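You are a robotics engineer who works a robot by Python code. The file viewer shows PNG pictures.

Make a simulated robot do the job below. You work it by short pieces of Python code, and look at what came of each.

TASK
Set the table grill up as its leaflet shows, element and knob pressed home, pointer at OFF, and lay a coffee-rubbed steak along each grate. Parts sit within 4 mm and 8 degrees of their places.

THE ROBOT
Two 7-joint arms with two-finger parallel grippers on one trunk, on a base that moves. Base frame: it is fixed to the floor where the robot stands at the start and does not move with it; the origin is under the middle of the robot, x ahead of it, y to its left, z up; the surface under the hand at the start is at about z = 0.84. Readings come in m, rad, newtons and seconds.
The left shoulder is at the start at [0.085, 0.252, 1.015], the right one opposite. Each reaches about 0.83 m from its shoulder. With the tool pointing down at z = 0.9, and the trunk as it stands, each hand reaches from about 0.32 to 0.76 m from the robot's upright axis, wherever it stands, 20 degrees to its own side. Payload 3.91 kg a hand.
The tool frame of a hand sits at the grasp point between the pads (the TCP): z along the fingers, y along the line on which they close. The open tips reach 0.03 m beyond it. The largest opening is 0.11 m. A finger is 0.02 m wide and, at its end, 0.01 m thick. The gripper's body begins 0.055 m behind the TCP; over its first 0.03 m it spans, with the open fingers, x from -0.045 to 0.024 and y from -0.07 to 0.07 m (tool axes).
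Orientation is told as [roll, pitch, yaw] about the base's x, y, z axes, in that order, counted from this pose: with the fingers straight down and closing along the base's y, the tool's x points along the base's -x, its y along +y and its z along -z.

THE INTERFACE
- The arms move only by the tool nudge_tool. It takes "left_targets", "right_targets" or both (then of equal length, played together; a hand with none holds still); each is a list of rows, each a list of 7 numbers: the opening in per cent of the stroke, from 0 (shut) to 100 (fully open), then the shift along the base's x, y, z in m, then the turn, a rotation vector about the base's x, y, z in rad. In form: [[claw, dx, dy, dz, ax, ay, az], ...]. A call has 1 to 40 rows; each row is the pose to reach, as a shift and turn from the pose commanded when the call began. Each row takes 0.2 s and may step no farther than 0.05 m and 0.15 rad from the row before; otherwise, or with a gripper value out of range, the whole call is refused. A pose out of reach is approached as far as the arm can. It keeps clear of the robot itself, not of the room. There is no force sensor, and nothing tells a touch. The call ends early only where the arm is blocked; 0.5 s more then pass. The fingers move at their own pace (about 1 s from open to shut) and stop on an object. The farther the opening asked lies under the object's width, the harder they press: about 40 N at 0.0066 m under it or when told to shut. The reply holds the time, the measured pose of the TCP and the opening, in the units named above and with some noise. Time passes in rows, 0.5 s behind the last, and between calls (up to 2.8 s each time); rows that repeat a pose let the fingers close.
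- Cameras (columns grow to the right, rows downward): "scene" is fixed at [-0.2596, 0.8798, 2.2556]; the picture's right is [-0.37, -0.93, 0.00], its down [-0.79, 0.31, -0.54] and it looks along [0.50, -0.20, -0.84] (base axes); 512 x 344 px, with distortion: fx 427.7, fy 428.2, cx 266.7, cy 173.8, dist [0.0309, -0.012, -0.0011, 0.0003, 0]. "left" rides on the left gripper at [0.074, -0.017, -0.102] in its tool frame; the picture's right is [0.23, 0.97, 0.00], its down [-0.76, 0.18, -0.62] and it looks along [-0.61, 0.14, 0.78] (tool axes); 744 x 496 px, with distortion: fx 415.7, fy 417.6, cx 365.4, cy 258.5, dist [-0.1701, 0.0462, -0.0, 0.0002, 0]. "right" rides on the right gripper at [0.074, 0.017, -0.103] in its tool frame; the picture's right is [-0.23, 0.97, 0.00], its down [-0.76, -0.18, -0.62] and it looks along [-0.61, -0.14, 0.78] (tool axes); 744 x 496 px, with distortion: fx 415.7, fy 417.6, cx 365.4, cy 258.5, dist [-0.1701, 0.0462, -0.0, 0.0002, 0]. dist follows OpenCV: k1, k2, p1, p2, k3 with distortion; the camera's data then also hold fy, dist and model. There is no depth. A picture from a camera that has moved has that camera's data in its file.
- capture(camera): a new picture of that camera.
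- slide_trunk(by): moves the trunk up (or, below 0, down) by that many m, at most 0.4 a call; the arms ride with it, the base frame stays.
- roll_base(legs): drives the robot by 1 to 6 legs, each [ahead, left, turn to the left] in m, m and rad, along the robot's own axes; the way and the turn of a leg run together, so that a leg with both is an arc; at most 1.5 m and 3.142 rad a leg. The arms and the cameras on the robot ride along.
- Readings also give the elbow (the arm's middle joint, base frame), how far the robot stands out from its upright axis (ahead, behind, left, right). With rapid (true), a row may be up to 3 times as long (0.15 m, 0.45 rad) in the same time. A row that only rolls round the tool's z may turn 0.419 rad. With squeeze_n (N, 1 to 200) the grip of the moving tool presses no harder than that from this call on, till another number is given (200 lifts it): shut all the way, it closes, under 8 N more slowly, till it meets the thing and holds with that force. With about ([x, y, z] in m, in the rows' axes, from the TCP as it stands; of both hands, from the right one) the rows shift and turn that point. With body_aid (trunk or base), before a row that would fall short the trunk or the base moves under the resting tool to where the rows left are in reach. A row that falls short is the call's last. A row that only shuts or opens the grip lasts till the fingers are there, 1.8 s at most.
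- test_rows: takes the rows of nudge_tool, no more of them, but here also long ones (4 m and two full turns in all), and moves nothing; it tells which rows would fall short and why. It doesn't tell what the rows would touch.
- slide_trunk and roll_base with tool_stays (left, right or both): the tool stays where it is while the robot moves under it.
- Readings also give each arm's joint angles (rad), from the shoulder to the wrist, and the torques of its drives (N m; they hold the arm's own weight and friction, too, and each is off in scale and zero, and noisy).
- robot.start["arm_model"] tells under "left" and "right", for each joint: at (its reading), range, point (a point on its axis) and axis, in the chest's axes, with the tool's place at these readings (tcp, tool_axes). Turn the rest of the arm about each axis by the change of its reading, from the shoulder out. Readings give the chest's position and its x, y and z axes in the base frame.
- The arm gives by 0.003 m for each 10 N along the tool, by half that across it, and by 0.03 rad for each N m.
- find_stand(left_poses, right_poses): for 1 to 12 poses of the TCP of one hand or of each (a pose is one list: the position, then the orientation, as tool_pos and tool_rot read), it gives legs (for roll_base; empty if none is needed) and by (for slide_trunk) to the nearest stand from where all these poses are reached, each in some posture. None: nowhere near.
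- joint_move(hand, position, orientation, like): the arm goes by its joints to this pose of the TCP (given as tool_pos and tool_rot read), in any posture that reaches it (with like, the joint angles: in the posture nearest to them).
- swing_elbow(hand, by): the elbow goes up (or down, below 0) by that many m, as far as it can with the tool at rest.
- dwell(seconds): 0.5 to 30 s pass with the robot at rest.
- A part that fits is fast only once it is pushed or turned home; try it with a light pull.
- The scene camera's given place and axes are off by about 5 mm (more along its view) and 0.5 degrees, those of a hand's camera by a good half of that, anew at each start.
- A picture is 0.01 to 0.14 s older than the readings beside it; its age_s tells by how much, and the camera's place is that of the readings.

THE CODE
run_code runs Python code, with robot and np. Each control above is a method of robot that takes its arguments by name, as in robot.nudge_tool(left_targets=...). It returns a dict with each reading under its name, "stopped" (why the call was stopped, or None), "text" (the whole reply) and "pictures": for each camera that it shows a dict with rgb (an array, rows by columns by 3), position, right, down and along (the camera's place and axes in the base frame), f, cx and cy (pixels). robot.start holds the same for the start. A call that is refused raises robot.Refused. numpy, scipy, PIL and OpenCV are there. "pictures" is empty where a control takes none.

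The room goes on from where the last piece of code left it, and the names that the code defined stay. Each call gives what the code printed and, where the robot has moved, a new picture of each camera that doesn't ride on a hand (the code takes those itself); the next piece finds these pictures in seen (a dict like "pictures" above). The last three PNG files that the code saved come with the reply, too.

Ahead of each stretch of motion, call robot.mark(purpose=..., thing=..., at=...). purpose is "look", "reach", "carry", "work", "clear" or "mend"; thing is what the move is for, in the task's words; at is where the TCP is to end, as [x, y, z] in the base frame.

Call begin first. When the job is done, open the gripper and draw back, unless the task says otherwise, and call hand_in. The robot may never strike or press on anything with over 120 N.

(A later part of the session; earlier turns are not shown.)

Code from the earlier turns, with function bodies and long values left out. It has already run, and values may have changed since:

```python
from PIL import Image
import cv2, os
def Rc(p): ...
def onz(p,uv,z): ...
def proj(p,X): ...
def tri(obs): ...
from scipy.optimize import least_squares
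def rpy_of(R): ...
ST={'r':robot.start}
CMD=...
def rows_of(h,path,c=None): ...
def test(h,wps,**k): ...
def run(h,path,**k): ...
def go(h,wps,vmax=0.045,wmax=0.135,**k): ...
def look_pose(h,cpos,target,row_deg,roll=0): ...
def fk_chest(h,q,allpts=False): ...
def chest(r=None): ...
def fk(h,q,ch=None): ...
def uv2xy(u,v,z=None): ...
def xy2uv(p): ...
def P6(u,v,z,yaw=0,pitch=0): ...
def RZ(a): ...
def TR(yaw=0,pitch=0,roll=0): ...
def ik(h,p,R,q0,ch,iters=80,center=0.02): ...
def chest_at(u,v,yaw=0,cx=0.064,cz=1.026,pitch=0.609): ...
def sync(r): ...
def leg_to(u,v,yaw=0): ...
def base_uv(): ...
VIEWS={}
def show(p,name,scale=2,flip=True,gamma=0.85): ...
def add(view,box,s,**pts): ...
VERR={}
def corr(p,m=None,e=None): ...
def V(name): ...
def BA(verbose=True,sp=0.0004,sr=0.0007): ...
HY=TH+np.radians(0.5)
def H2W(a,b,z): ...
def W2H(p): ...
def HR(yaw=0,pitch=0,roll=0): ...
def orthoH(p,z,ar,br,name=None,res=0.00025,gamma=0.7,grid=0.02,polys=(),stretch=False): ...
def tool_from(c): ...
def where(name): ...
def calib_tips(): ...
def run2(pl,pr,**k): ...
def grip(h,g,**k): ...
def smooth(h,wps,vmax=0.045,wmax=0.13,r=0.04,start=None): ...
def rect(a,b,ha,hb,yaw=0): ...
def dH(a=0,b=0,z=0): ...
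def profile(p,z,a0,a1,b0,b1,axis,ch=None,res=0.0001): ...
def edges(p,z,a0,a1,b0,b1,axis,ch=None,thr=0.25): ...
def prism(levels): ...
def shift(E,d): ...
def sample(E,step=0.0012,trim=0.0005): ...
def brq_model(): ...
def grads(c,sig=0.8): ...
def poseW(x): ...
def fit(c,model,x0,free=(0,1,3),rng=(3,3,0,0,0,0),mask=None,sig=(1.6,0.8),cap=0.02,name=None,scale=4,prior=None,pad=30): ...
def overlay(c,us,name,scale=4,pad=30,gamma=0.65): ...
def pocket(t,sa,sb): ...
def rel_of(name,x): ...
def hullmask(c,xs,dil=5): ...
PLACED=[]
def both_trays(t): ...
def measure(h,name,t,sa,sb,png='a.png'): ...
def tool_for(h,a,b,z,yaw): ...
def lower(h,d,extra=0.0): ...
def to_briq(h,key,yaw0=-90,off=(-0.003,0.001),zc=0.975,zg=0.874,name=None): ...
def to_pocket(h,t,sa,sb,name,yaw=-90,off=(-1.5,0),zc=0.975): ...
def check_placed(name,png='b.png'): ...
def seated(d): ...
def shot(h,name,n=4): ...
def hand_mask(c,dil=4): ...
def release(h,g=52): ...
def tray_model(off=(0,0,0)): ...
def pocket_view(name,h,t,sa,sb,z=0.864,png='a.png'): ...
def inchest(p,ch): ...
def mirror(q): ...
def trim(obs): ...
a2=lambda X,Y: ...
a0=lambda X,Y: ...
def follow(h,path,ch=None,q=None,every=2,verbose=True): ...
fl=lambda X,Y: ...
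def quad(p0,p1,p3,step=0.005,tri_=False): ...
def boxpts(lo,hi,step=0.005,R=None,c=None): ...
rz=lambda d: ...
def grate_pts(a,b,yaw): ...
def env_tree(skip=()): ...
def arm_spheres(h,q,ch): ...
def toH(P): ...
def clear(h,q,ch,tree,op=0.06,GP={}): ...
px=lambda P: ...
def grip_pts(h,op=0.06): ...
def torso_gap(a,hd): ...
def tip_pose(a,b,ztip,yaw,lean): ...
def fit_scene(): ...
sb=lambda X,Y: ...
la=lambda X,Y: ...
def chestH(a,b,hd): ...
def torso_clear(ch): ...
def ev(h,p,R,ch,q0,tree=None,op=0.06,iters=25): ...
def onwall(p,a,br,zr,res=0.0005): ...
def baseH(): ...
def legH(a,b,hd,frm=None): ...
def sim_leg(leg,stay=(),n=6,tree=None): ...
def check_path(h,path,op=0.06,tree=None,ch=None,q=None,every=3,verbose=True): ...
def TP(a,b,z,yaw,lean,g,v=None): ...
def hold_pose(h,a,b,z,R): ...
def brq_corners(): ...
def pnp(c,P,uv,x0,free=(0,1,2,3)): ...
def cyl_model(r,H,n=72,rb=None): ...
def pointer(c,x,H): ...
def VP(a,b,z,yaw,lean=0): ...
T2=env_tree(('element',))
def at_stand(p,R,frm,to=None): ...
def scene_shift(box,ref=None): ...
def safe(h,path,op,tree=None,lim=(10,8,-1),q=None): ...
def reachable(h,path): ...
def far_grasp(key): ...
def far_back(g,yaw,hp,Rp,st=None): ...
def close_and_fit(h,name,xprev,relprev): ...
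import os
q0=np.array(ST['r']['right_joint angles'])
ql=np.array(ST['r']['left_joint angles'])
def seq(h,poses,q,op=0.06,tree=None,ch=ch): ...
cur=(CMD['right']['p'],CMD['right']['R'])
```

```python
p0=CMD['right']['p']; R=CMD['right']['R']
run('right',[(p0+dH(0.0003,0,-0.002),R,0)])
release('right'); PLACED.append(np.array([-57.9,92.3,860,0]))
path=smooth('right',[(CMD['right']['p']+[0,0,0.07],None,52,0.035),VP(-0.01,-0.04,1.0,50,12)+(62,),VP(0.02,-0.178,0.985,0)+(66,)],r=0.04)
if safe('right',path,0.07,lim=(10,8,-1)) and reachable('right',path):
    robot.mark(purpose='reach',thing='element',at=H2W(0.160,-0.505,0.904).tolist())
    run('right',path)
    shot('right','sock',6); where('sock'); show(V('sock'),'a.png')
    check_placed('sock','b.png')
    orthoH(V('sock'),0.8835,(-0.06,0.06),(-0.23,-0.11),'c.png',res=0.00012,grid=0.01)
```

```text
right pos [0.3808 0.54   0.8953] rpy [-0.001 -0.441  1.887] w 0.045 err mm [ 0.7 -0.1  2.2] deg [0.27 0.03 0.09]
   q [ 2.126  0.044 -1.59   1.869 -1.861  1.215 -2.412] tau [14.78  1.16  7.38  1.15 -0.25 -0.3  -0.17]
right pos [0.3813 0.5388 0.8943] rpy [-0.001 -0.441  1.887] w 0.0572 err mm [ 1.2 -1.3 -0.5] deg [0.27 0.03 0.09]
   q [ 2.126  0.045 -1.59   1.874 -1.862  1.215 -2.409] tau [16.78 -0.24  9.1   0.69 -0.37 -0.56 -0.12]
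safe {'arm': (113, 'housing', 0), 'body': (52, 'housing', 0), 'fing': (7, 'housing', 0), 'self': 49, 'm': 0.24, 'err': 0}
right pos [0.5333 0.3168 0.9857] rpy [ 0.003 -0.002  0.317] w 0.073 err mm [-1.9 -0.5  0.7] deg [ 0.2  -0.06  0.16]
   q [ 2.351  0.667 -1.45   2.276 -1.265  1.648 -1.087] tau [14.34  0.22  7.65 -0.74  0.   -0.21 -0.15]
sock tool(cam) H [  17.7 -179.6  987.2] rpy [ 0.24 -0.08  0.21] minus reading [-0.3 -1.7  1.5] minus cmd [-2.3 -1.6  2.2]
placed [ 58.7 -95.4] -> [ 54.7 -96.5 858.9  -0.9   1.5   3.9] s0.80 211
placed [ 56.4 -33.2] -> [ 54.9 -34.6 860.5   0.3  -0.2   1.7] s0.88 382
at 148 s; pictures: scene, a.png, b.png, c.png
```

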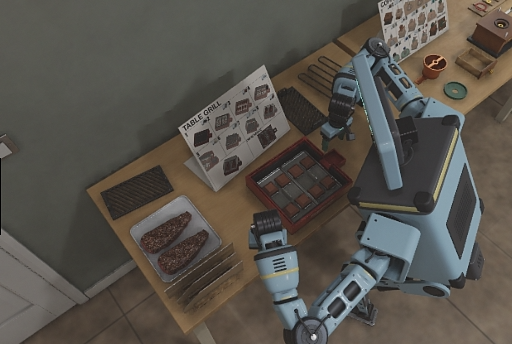

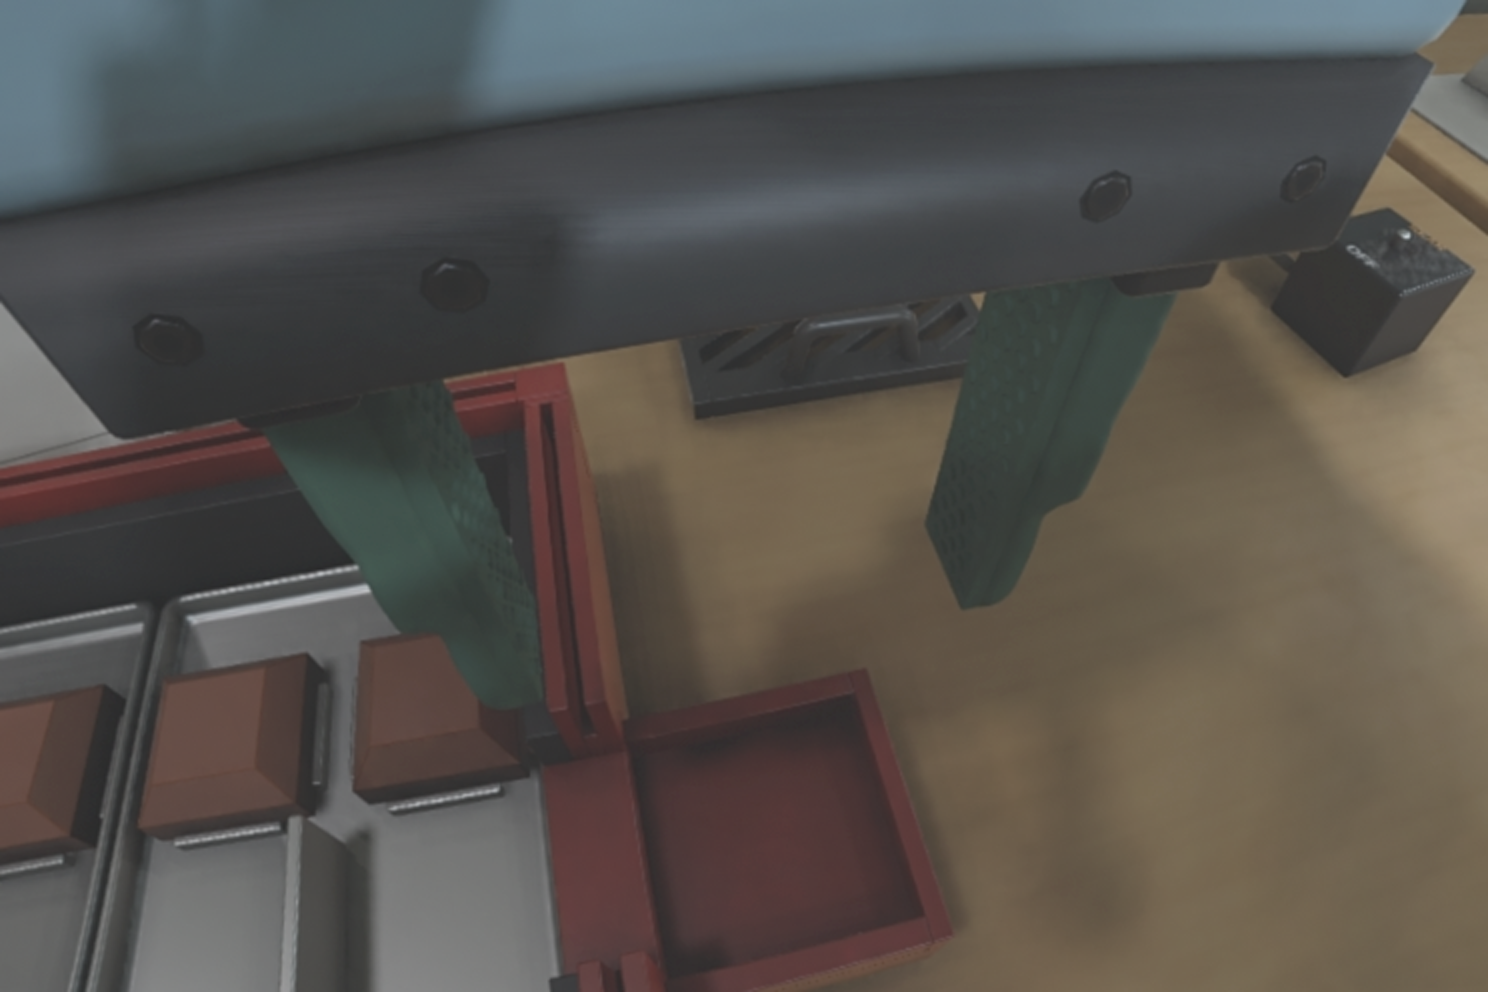

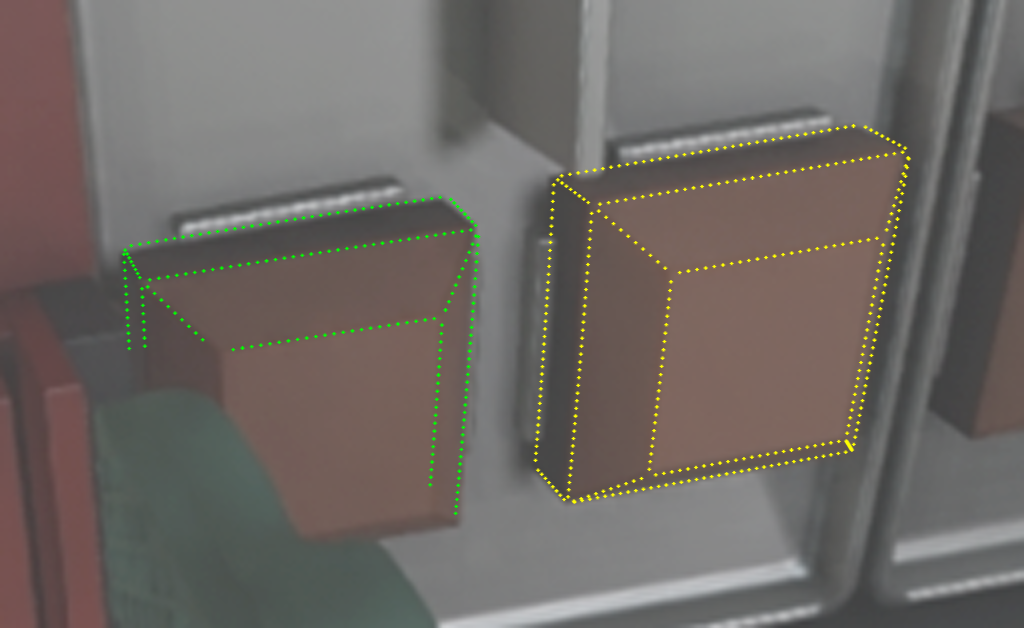

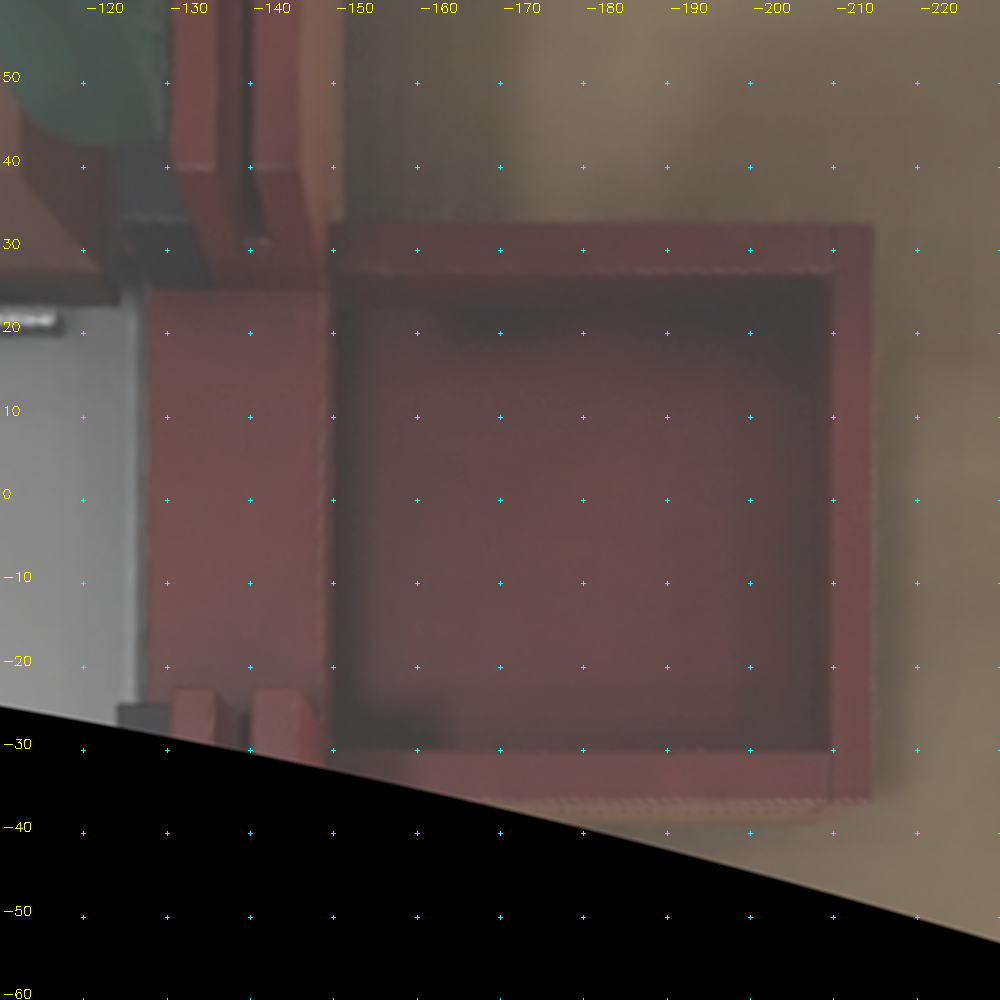

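```python
path=smooth('right',[VP(0.10,-0.38,0.995,-50)+(66,),VP(0.1604,-0.5053,0.975,-81)+(66,),VP(0.1604,-0.5053,0.945,-81)+(66,0.02)],r=0.03)
if safe('right',path,0.073) and reachable('right',path):
    run('right',path)
    shot('right','elh',6); where('elh'); show(V('elh'),'a.png')
    orthoH(V('elh'),0.888,(0.11,0.27),(-0.58,-0.43),'b.png',res=0.00014,grid=0.01,gamma=0.55)
```

```text
safe {'arm': (148, 'element', 12), 'body': (100, 'element', 12), 'fing': (16, 'element', 12), 'self': 61, 'm': 0.15, 'err': 0}
right pos [0.7706 0.0486 0.9462] rpy [ 0.001  0.002 -1.094] w 0.073 err mm [ 0.7 -0.8  1.2] deg [0.13 0.   0.32]
   q [ 2.204  1.682 -1.433  2.114 -1.466  1.758 -0.871] tau [ 5.41 -0.01  7.42  0.12 -0.18 -0.4  -0.22]
elh tool(cam) H [ 163.5 -506.8  948.4] rpy [  0.13   0.11 -80.68] minus reading [ 2.7 -0.5  2.2] minus cmd [ 3.1 -1.5  3.4]
at 151 s; pictures: scene, a.png, b.png
```

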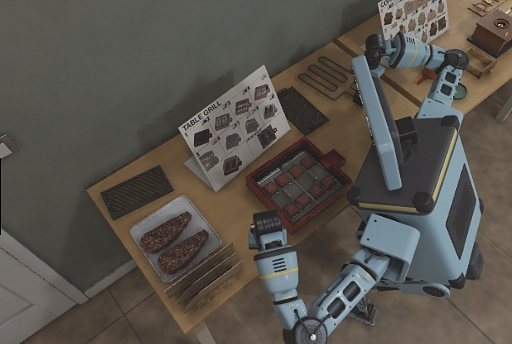

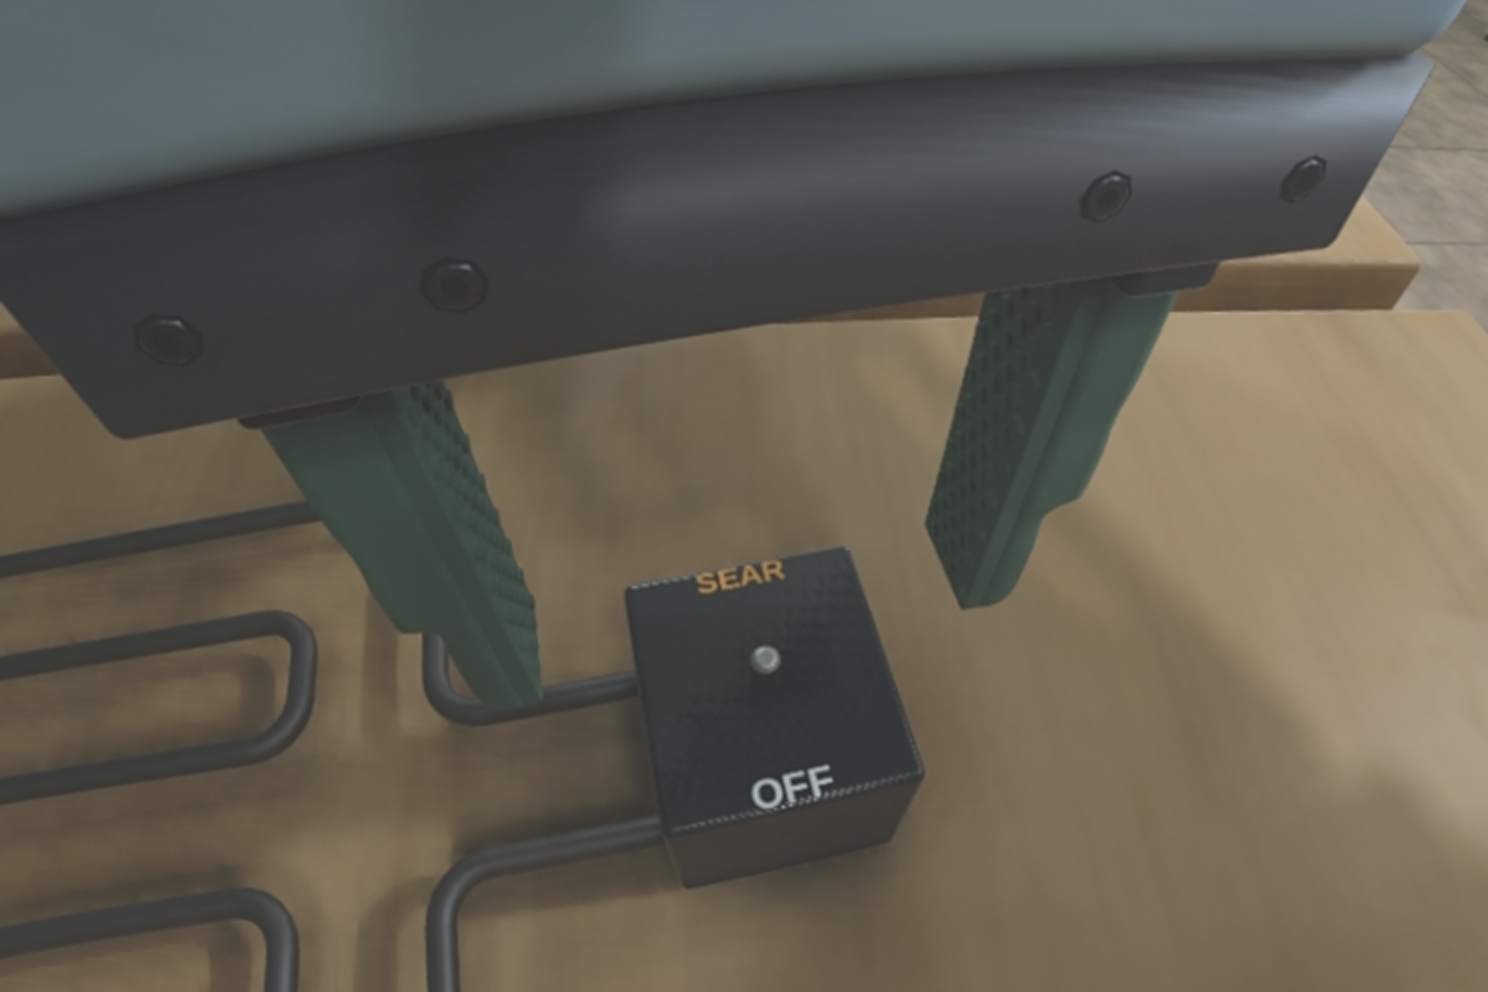

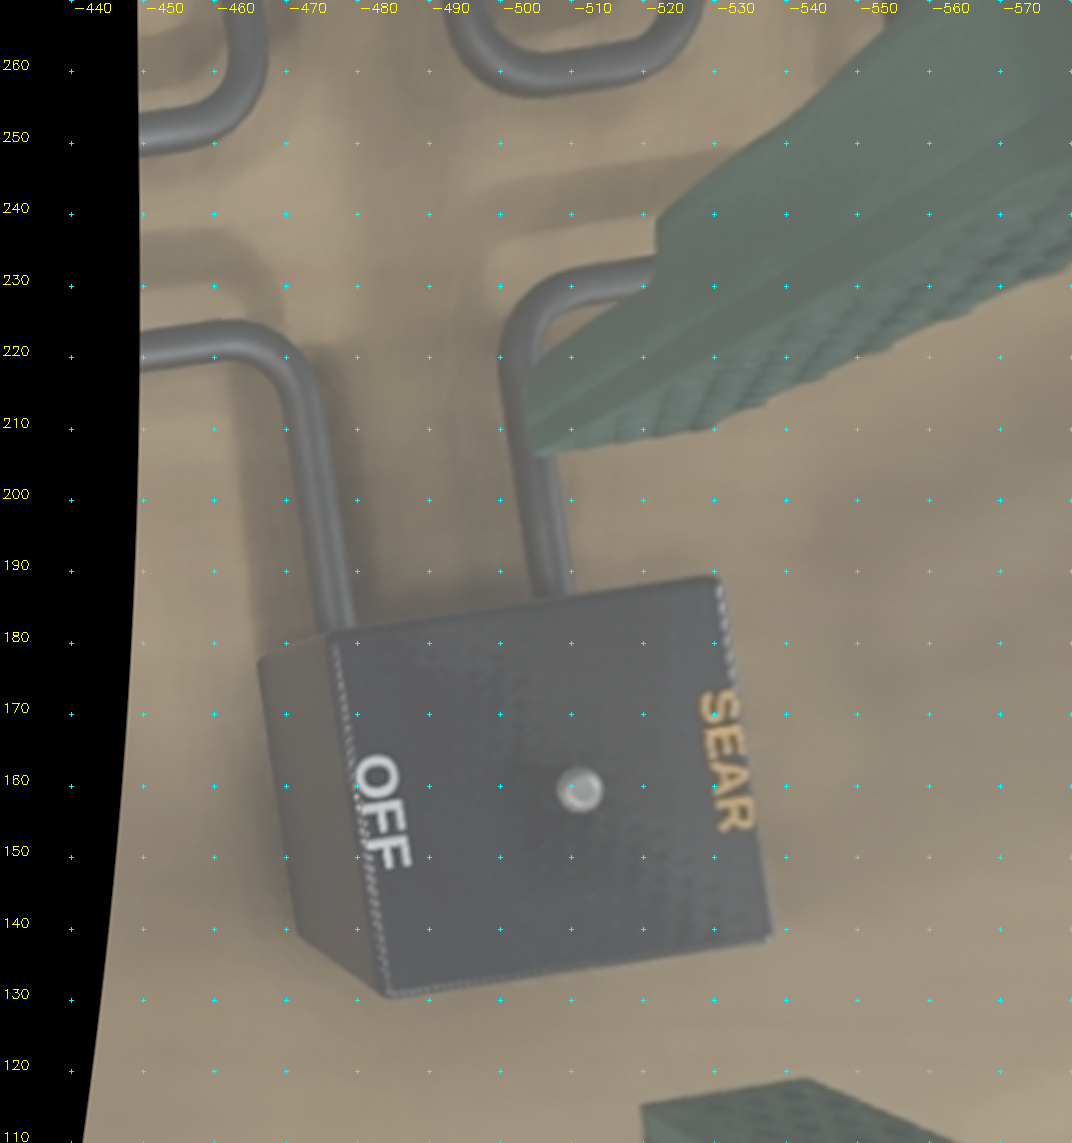

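```python
c=V('elh')
def unflip(pts,scale=2): return np.array([[743-(x+0.5)/scale+0.5,495-(y+0.5)/scale+0.5] for x,y in pts])
uv=unflip([(625,587),(849,546),(925,771),(668,833),(685,888),(890,842)])
def blockP(ha,hb,Hh): return np.array([[ha,-hb,Hh],[-ha,-hb,Hh],[-ha,hb,Hh],[ha,hb,Hh],[ha,hb,0],[-ha,hb,0]])
for z0 in (840,842):
    def f(y):
        t,R=poseW([y[0],y[1],z0,y[2],0,0]); return (proj(c,blockP(*y[3:]/1000)@R.T+t)-uv).ravel()
    s=least_squares(f,[160,-506,9,25,27,48]); print(z0,np.round(s.x,1),np.round(np.abs(s.fun).max(),2))
# leaflet views
cor=[H2W(0.187,0.254,0.84),H2W(0.233,-0.167,0.84),H2W(0.387,-0.150,1.106),H2W(0.340,0.272,1.106)]
def LP(u,v): return (cor[0]*(1-u)+cor[1]*u)*(1-v)+(cor[3]*(1-u)+cor[2]*u)*v
for k in VIEWS:
    v=VIEWS[k]
    if v.get('hand','scene')!='scene':
        cv=V(k); P=LP(0.84,0.17); cc=(P-cv['position'])@Rc(cv).T
        if cc[2]>0 and np.hypot(cc[0],cc[1])<1.1*cc[2]:
            u=proj(cv,P)
            if 0<u[0]<744 and 0<u[1]<496 and not hand_mask(cv)[int(u[1]),int(u[0])]: print(k,np.round(u),round(cc[2],2))
```

```text
840 [ 159.7 -505.6    8.7   25.2   26.7   51.8] 0.93
842 [ 159.7 -504.9    8.7   24.9   26.5   51.3] 0.93
R0 [743. 235.] 0.46
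LA [211.  47.] 0.32
R1 [312. 265.] 0.49
L6 [109. 218.] 0.51
L7 [114. 202.] 0.52
L8 [113. 203.] 0.52
Lp6 [702. 352.] 0.31
Lq6 [700. 365.] 0.3
at 151 s; pictures: none, as the robot has not moved
```

```python
def leaf_rect(cv,u0,u1,v0,v1,res,name):
    Lw=np.linalg.norm(cor[1]-cor[0]); Lh=np.linalg.norm(cor[3]-cor[0])
    us=np.arange(u0,u1,res/Lw); vs=np.arange(v1,v0,-res/Lh); U,Vv=np.meshgrid(us,vs)
    P=LP(U.ravel()[:,None],Vv.ravel()[:,None]); uv=proj(cv,P).reshape(len(vs),len(us),2).astype(np.float32)
    im=cv2.remap(cv['rgb'],uv[...,0],uv[...,1],cv2.INTER_LANCZOS4); im=((im/255.)**0.7*255).astype(np.uint8); Image.fromarray(im).save(name); return im
leaf_rect(V('LA'),0.6,0.95,0.0,0.36,0.0001,'a.png')
leaf_rect(V('LA'),0.0,0.28,0.33,0.62,0.0001,'b.png')
leaf_rect(V('Lq6'),0.6,1.0,0.0,0.9,0.00025,'c.png');
```

```text
at 151 s; pictures: a.png, b.png, c.png
```

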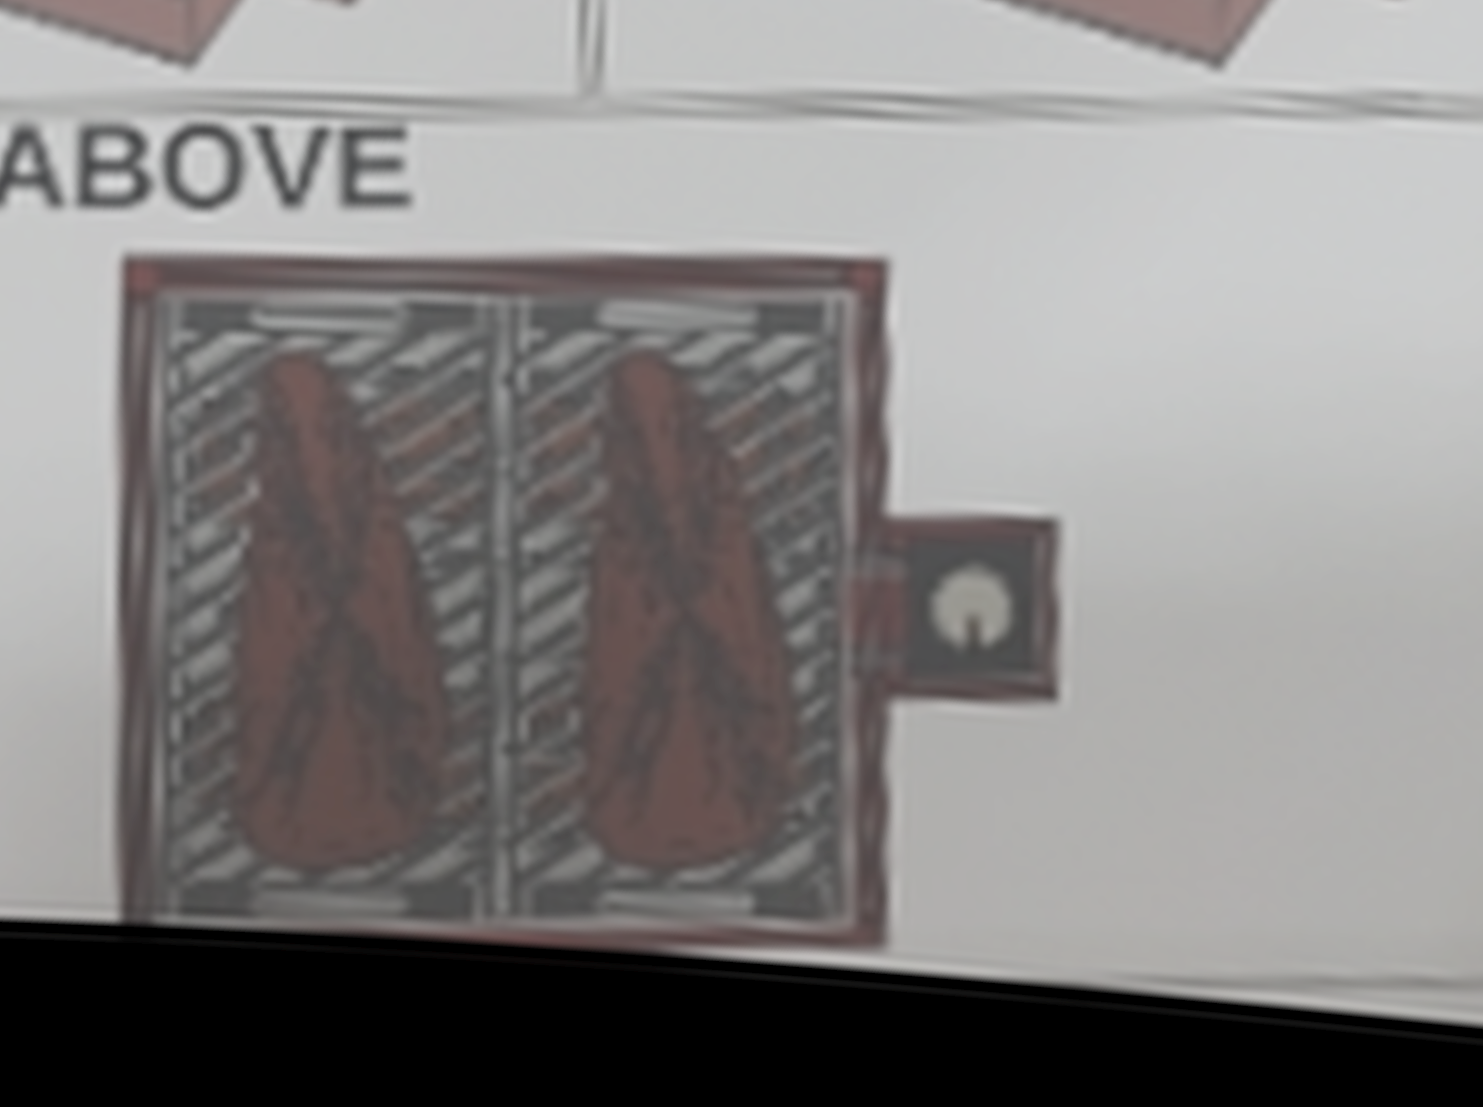

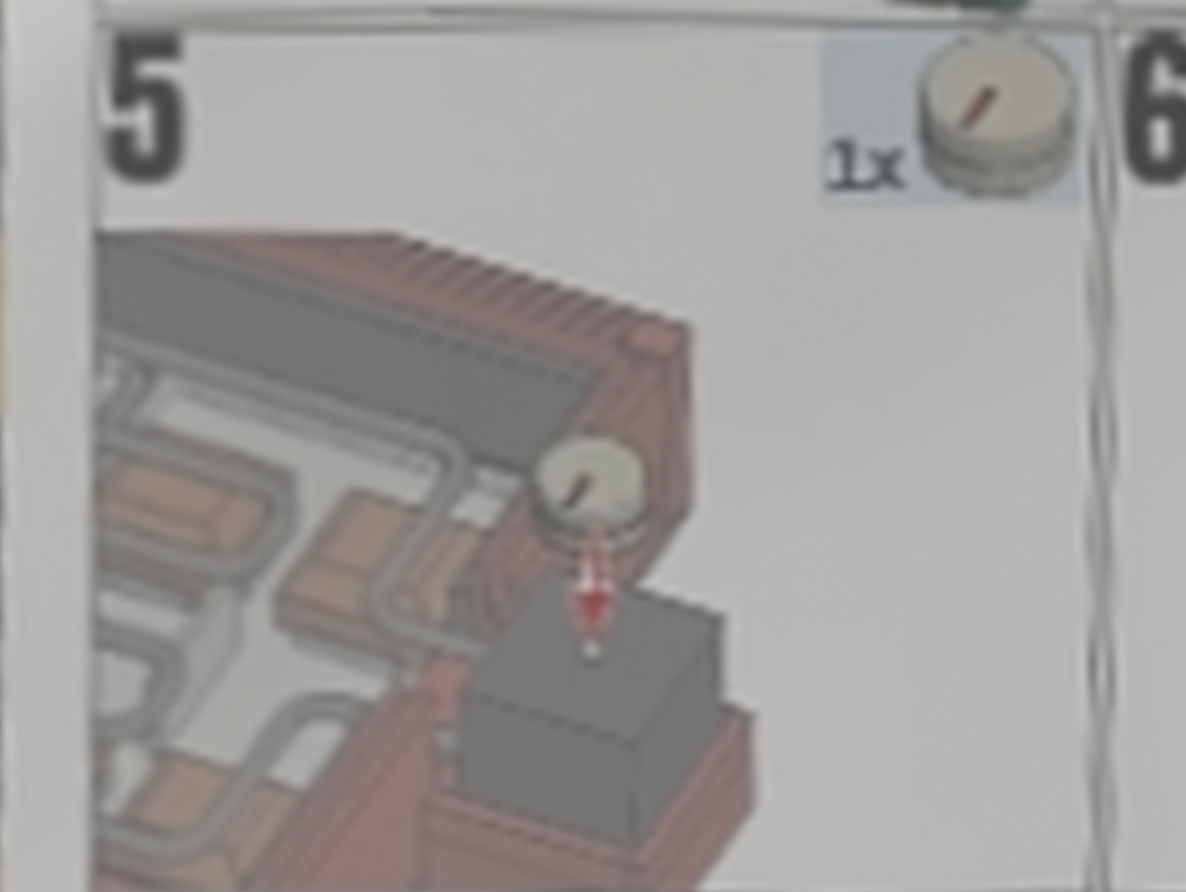

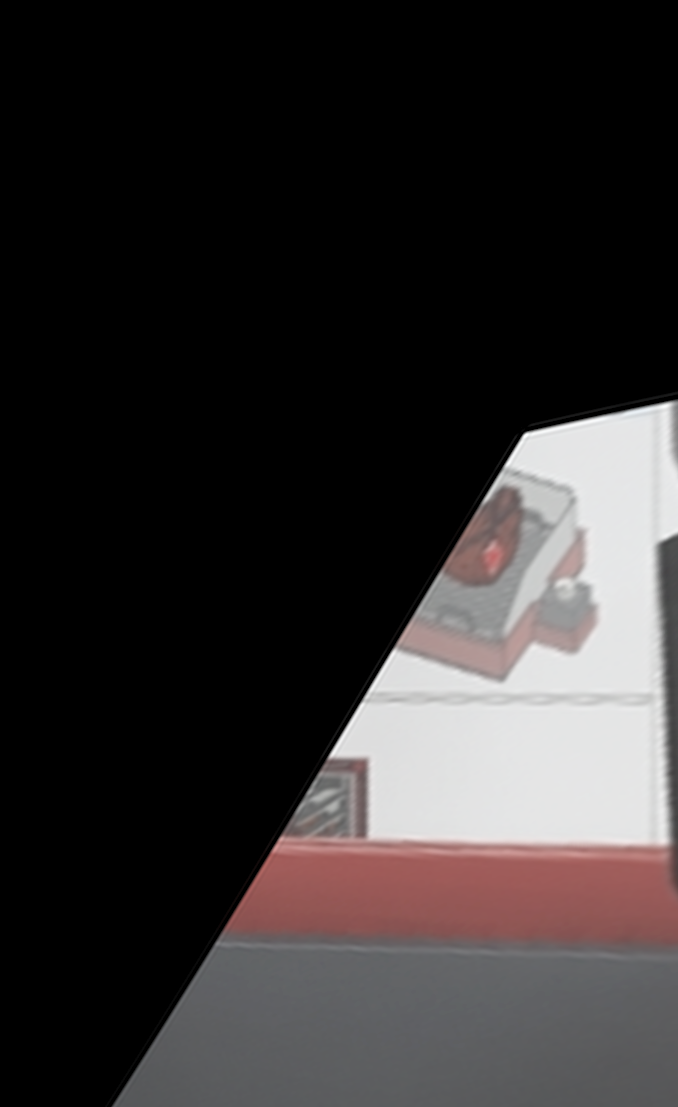

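```python
EM=sample(prism([(0.025,0.0267,0.0),(0.025,0.0267,0.0516)]))
xe=fit(V('elh'),EM,(159.7,-505.3,841,8.7),free=(0,1,2,3),rng=(1,1,1,0,0,0),name='b.png'); print(np.round(xe,1),fit.score)
path=smooth('right',[VP(0.1570,-0.5042,0.925,-81.5)+(66,0.02),VP(0.1570,-0.5042,0.899,-81.5)+(66,0.015)],r=0.005)
if safe('right',path,0.073,tree=T2):
    run('right',path); grip('right',0)
    shot('right','elg',6); where('elg')
    xe2=fit(V('elg'),EM,xe,free=(0,1,2,3),rng=(3,3,2,0,0,0),name='b.png'); print(np.round(xe2,1),fit.score); EREL=rel_of('elg',xe2); print(np.round(EREL[0]*1000,1))
    show(V('elg'),'a.png')
```

```text
[ 160.1 -505.   841.1    9.1    0.     0. ] 0.8872853883348434
safe {'arm': (146, 'table', 0), 'body': (114, 'table', 2), 'fing': (163, 'grateR', 2), 'self': 284, 'm': 0.31, 'err': 0}
right pos [0.7664 0.0488 0.9   ] rpy [ 0.005  0.002 -1.102] w 0.073 err mm [ 0.1 -0.6  1. ] deg [ 0.23 -0.2   0.36]
   q [ 2.115  1.709 -1.501  2.149 -1.538  1.62  -0.862] tau [ 5.05  1.13  7.88  1.04 -0.16 -0.38 -0.14]
right pos [0.7662 0.0488 0.9   ] rpy [ 0.005  0.002 -1.102] w 0.0516 err mm [-0.1 -0.6  1. ] deg [ 0.23 -0.2   0.36]
   q [ 2.115  1.709 -1.501  2.149 -1.538  1.618 -0.862] tau [ 5.71  0.49  8.1   0.31 -0.09 -0.33 -0.11]
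elg tool(cam) H [ 158.9 -505.1  901.9] rpy [  0.3    0.05 -81.05] minus reading [ 2.2 -0.3  1.9] minus cmd [ 1.9 -0.9  2.9]
[ 159.2 -504.9  839.1    9.     0.     0. ] 0.9060095197958848
[ 0.1 -0.  62.8]
at 154 s; pictures: scene, b.png, a.png
```

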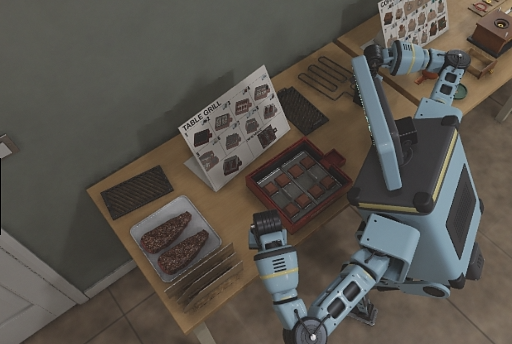

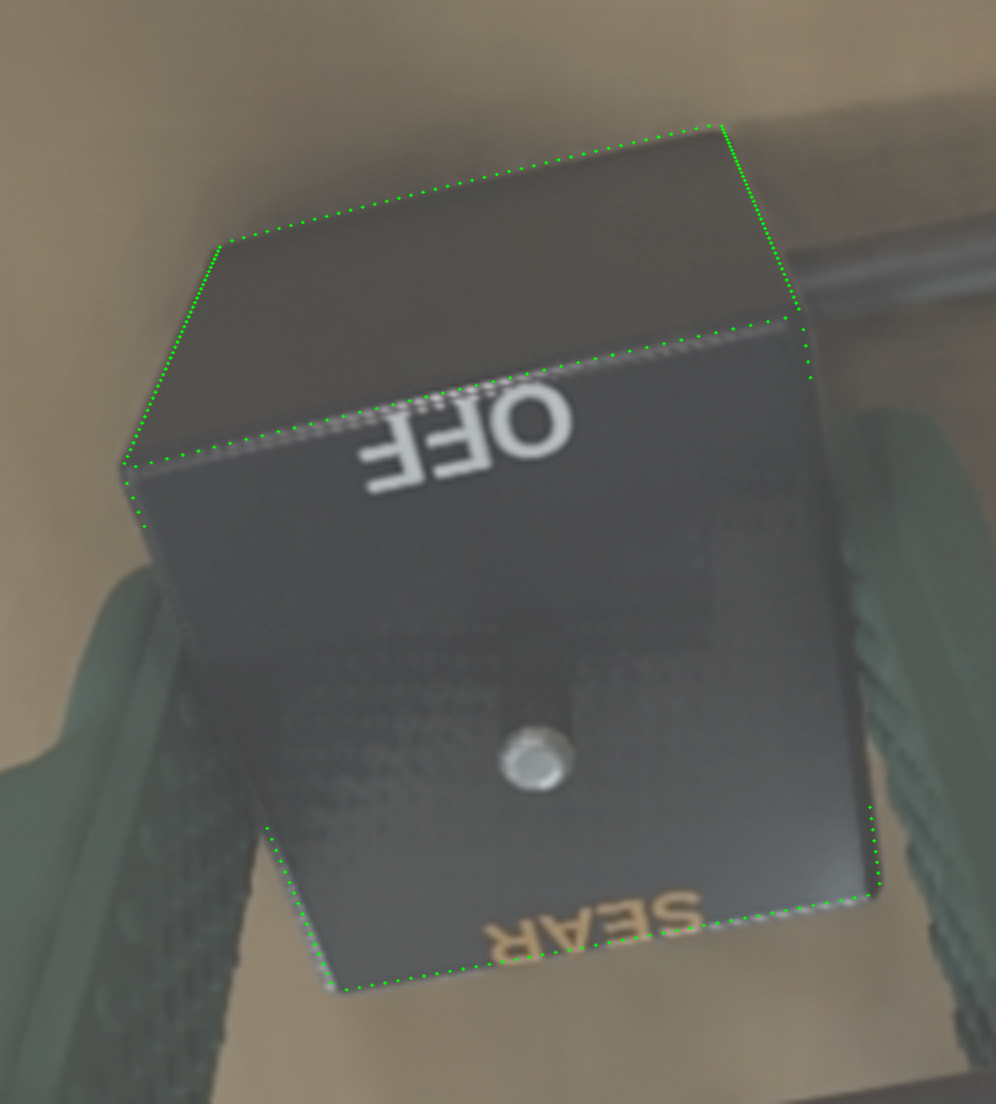

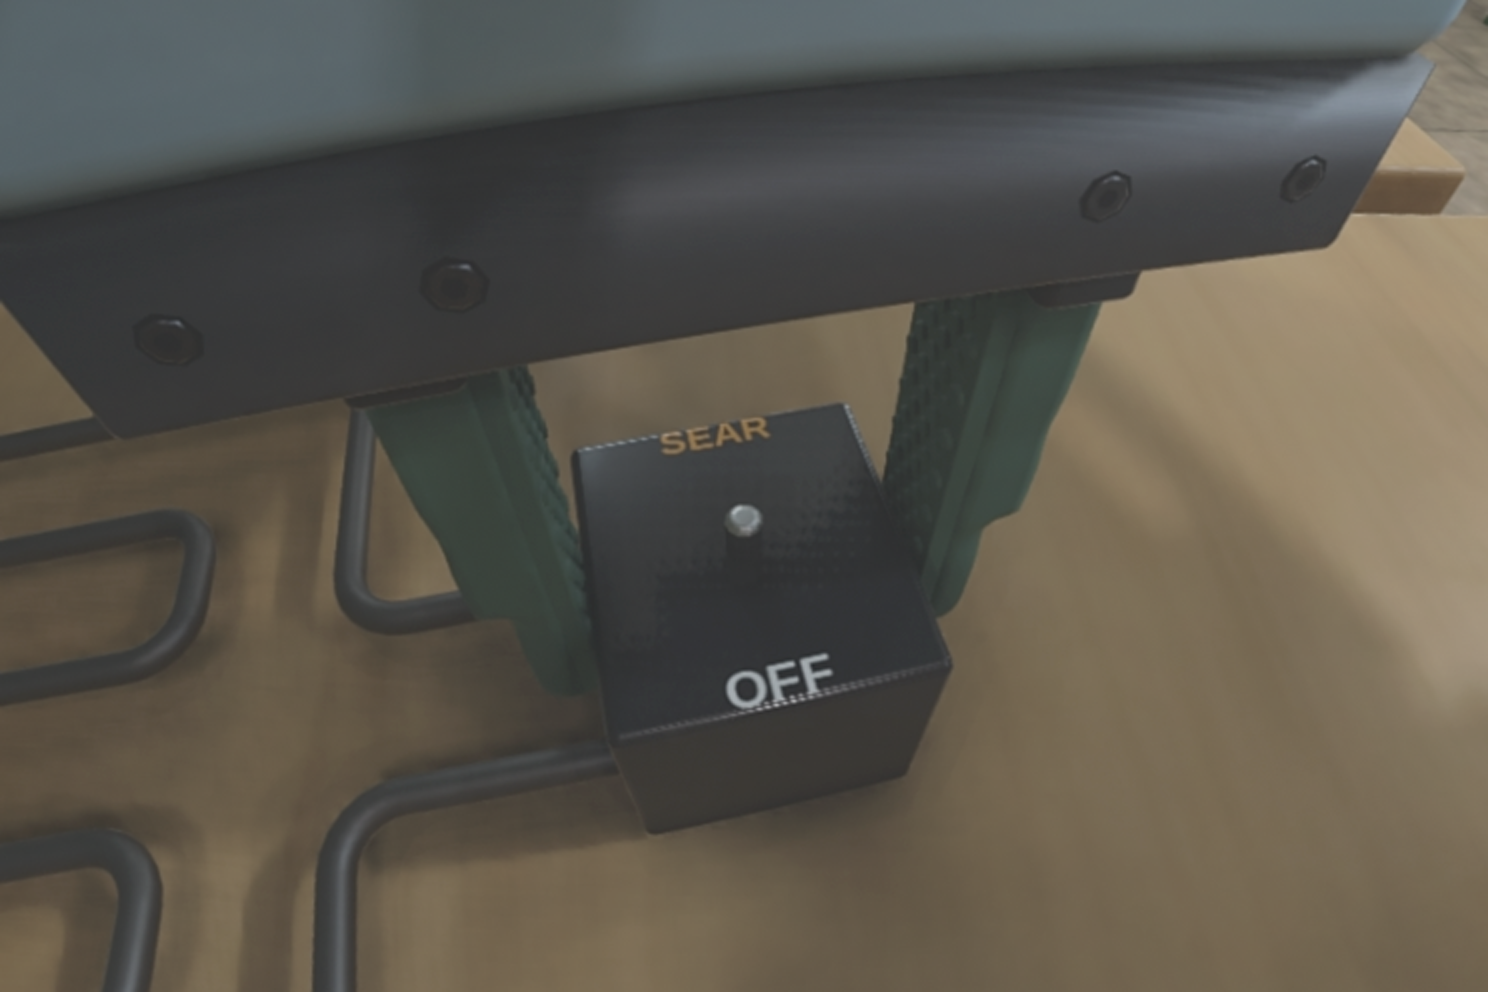

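```python
c1,c2=V('elh'),V('elg')
u1=unflip([(625,587),(849,546),(925,771),(668,833)]); u2=unflip([(572,449),(849,403),(953,662),(612,741)])
for i in range(4):
    X,e=tri([(c1,u1[i]),(c2,u2[i])]); print(np.round(W2H(X)*1000,1),e)
X,e=tri([(c1,unflip([(766,658)])[0]),(c2,unflip([(744,519)])[0])]); print('shaft top',np.round(W2H(X)*1000,1),e)
for z in (0.888,0.890,0.892):
    P=np.array([W2H(p) for p in onz(c2,u2,z)])*1000; print(z,np.round([np.linalg.norm(P[0]-P[1]),np.linalg.norm(P[2]-P[3]),np.linalg.norm(P[1]-P[2]),np.linalg.norm(P[3]-P[0])],1),np.round(P.mean(0),1))
orthoH(V('R10'),0.859,(0.30,0.50),(-0.58,-0.33),'a.png',res=0.00025,grid=0.02,gamma=0.6)
orthoH(V('elh'),0.859,(0.12,0.42),(-0.62,-0.40),'b.png',res=0.0003,grid=0.02,gamma=0.6)
shot('scene','S4',6)
orthoH(V('S4') if 'S4' in VERR else VIEWS['S4'],0.859,(0.10,0.52),(-0.66,-0.30),'c.png',res=0.0004,grid=0.02,gamma=0.6);
```

```text
[ 189.3 -531.8  886.4] [0.0003, 0.0003]
[ 137.3 -538.8  886.9] [0.0004, 0.0004]
[ 129.5 -484.4  887.5] [0.0005, 0.0005]
[ 180.8 -477.5  883.4] [0.0001, 0.0001]
shaft top [ 159.2 -508.5  894.1] [0.0004, 0.0004]
0.888 [51.9 51.5 54.3 55.5] [ 158.7 -507.   888. ]
0.89 [51.  50.6 53.4 54.5] [ 158.8 -505.7  890. ]
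0.892 [50.1 49.7 52.4 53.5] [ 158.9 -504.4  892. ]
at 154 s; pictures: a.png, b.png, c.png
```

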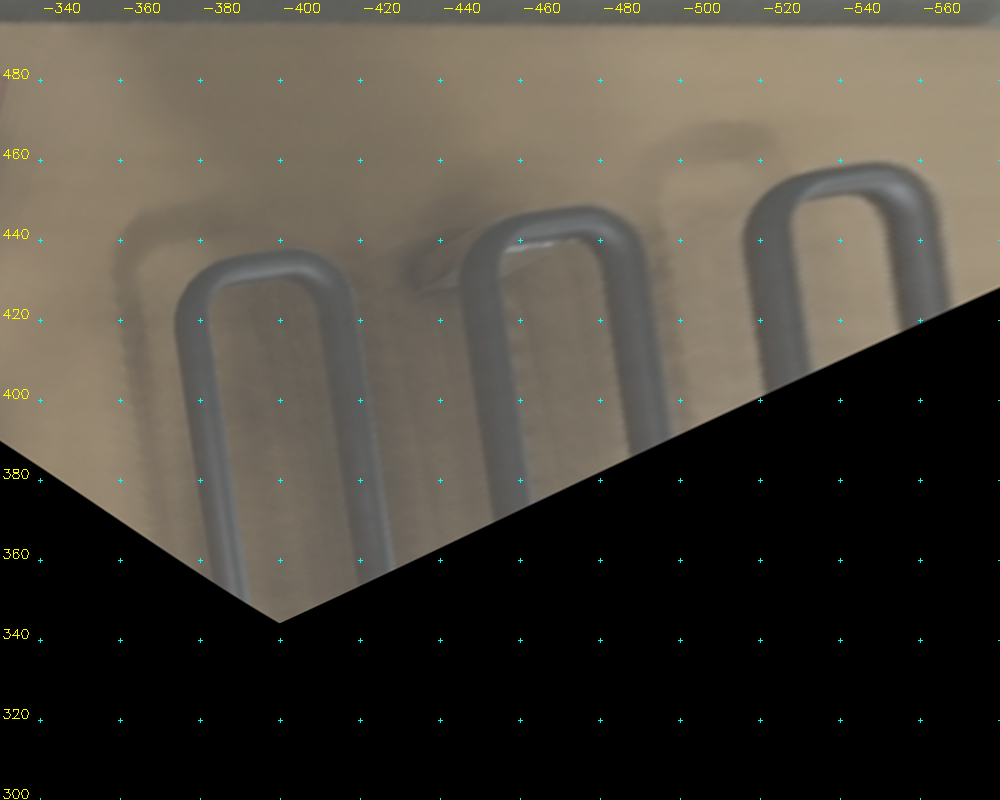

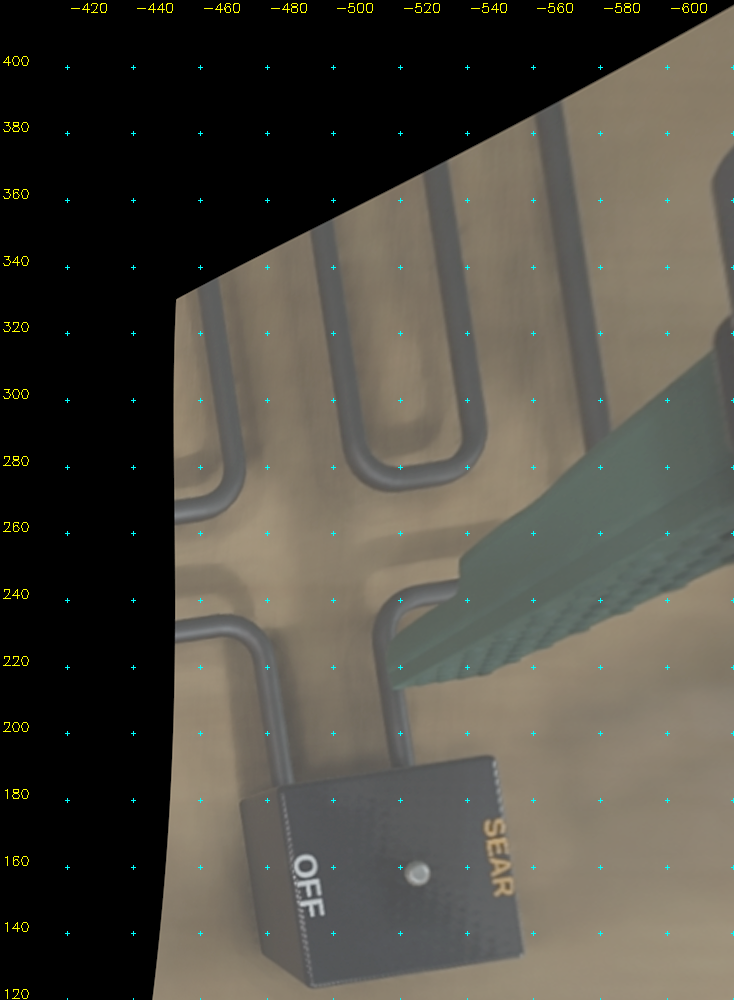

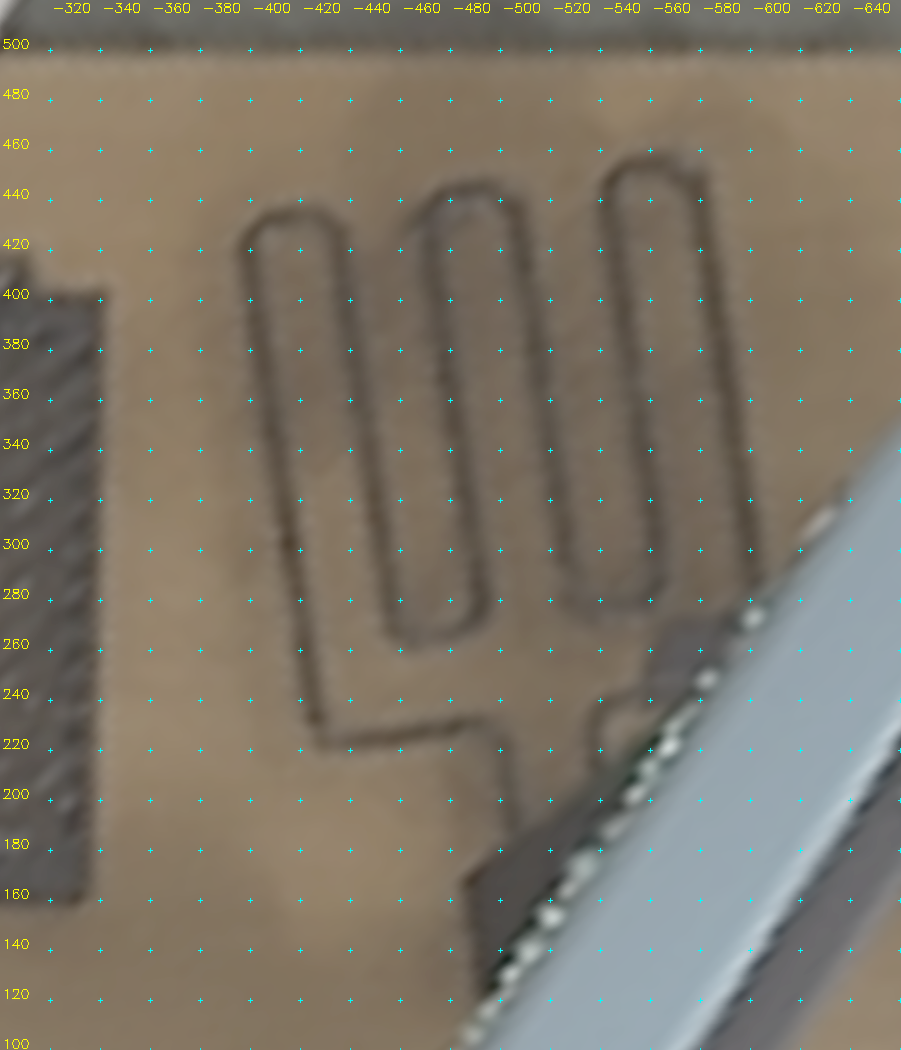

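```python
ub2=unflip([(650,833),(906,774)]); ub1=unflip([(685,888),(890,842)])
for i in range(2):
    X,e=tri([(c1,ub1[i]),(c2,ub2[i])]); print(np.round(W2H(X)*1000,1),e)
for z in (0.840,0.843):
    print(z,np.round([W2H(p)*1000 for p in onz(c2,ub2,z)],1))
# top-only model + bottom front edge
ETOP=sample(prism([(0.0258,0.0275,0.0465),(0.0258,0.0275,0.0475)])[4:],step=0.001)
Et=[e for e in prism([(0.0258,0.0275,0.0),(0.0258,0.0275,0.0475)]) if e[0][2]>0.04 and e[1][2]>0.04]; ETOP=sample(Et,step=0.001)
xe2=fit(c2,ETOP,(158.7,-507,840.5,9),free=(0,1,2,3),rng=(1,1,1,0,0,0),name='a.png'); print(np.round(xe2,1),fit.score); EREL=rel_of('elg',xe2); print(np.round(EREL[0]*1000,1))
# element cloud in block frame
EL=np.array([[x,y,0.019] for x in np.arange(0.075,0.295,0.01) for y in np.arange(-0.093,0.094,0.0186)]+[[0.28,y,0] for y in (-0.01,0.01)]+[[x,y,0] for x in (-0.026,0,0.026) for y in (-0.0275,0,0.0275)])
def load_clear(path,rel,P,tree):
    w=(9,)
    for i,(p,R,g) in enumerate(path):
        Q=toH((P@rel[1].T+rel[0])@R.T+p); d,j=tree[0].query(Q); k=np.argmin(d)
        if d[k]<w[0]: w=(d[k],tree[1][j[k]],i,np.round(Q[k],3))
    return w
def epose(a,b,z,yaw,rel=None):
    rel=rel or EREL; t,R=poseW([a,b,z,yaw,0,0]); Rt=R@rel[1].T; return t-Rt@rel[0],Rt
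pe,Re=epose(0,-180,873+55,90); print(W2H(pe),np.degrees(rpy_of(RZ(-HY)@Re)))
path=smooth('right',[(CMD['right']['p']+[0,0,0.03],None,0,0.02),VP(0.145,-0.495,0.995,-72)+(0,),VP(0.06,-0.37,1.005,-22)+(0,),VP(0.002,-0.19,1.005,0)+(0,),VP(0.001,-0.179,0.985,0)+(0,0.02)],r=0.04,vmax=0.04,wmax=0.11)
print(len(path),safe('right',path,0.052,tree=T2),load_clear(path[3:],EREL,EL,T2))
for i in range(3,len(path),2): print(i,load_clear(path[i:i+1],EREL,EL,T2))
```

```text
[ 181.1 -477.6  830.9] [0.0003, 0.0003]
[ 131.2 -481.   846.3] [0.0006, 0.0006]
0.84 [[ 179.9 -475.3  840. ]
 [ 129.4 -482.8  840. ]]
0.843 [[ 179.6 -474.5  843. ]
 [ 130.  -481.8  843. ]]
[ 159.3 -506.8  840.3    9.2    0.     0. ] 0.9558376543115886
[-1.8 -0.2 61.6]
[-0.0018 -0.1801  0.9896] [ 0.2959  0.0506 -0.2257]
safe {'arm': (146, 'table', 0), 'body': (124, 'housing', 16), 'fing': (39, 'housing', 16), 'self': 25, 'm': 0.07, 'err': 0}
17 True (np.float64(0.008901094735238663), np.str_('housing'), 13, array([ 0.03 , -0.153,  0.923]))
3 (np.float64(0.07928899882537158), np.str_('grateR'), 0, array([ 0.369, -0.302,  0.95 ]))
5 (np.float64(0.05028441100824306), np.str_('leaflet'), 0, array([ 0.292, -0.21 ,  0.954]))
7 (np.float64(0.04247472803814464), np.str_('leaflet'), 0, array([ 0.27 , -0.195,  0.957]))
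9 (np.float64(0.024777713606157933), np.str_('leaflet'), 0, array([ 0.277, -0.175,  0.959]))
11 (np.float64(0.02595515696817922), np.str_('housing'), 0, array([ 0.127, -0.068,  0.942]))
13 (np.float64(0.045014732020422527), np.str_('housing'), 0, array([0.123, 0.013, 0.961]))
15 (np.float64(0.028203380080022947), np.str_('housing'), 0, array([ 0.031, -0.163,  0.94 ]))
at 154 s; pictures: a.png
```

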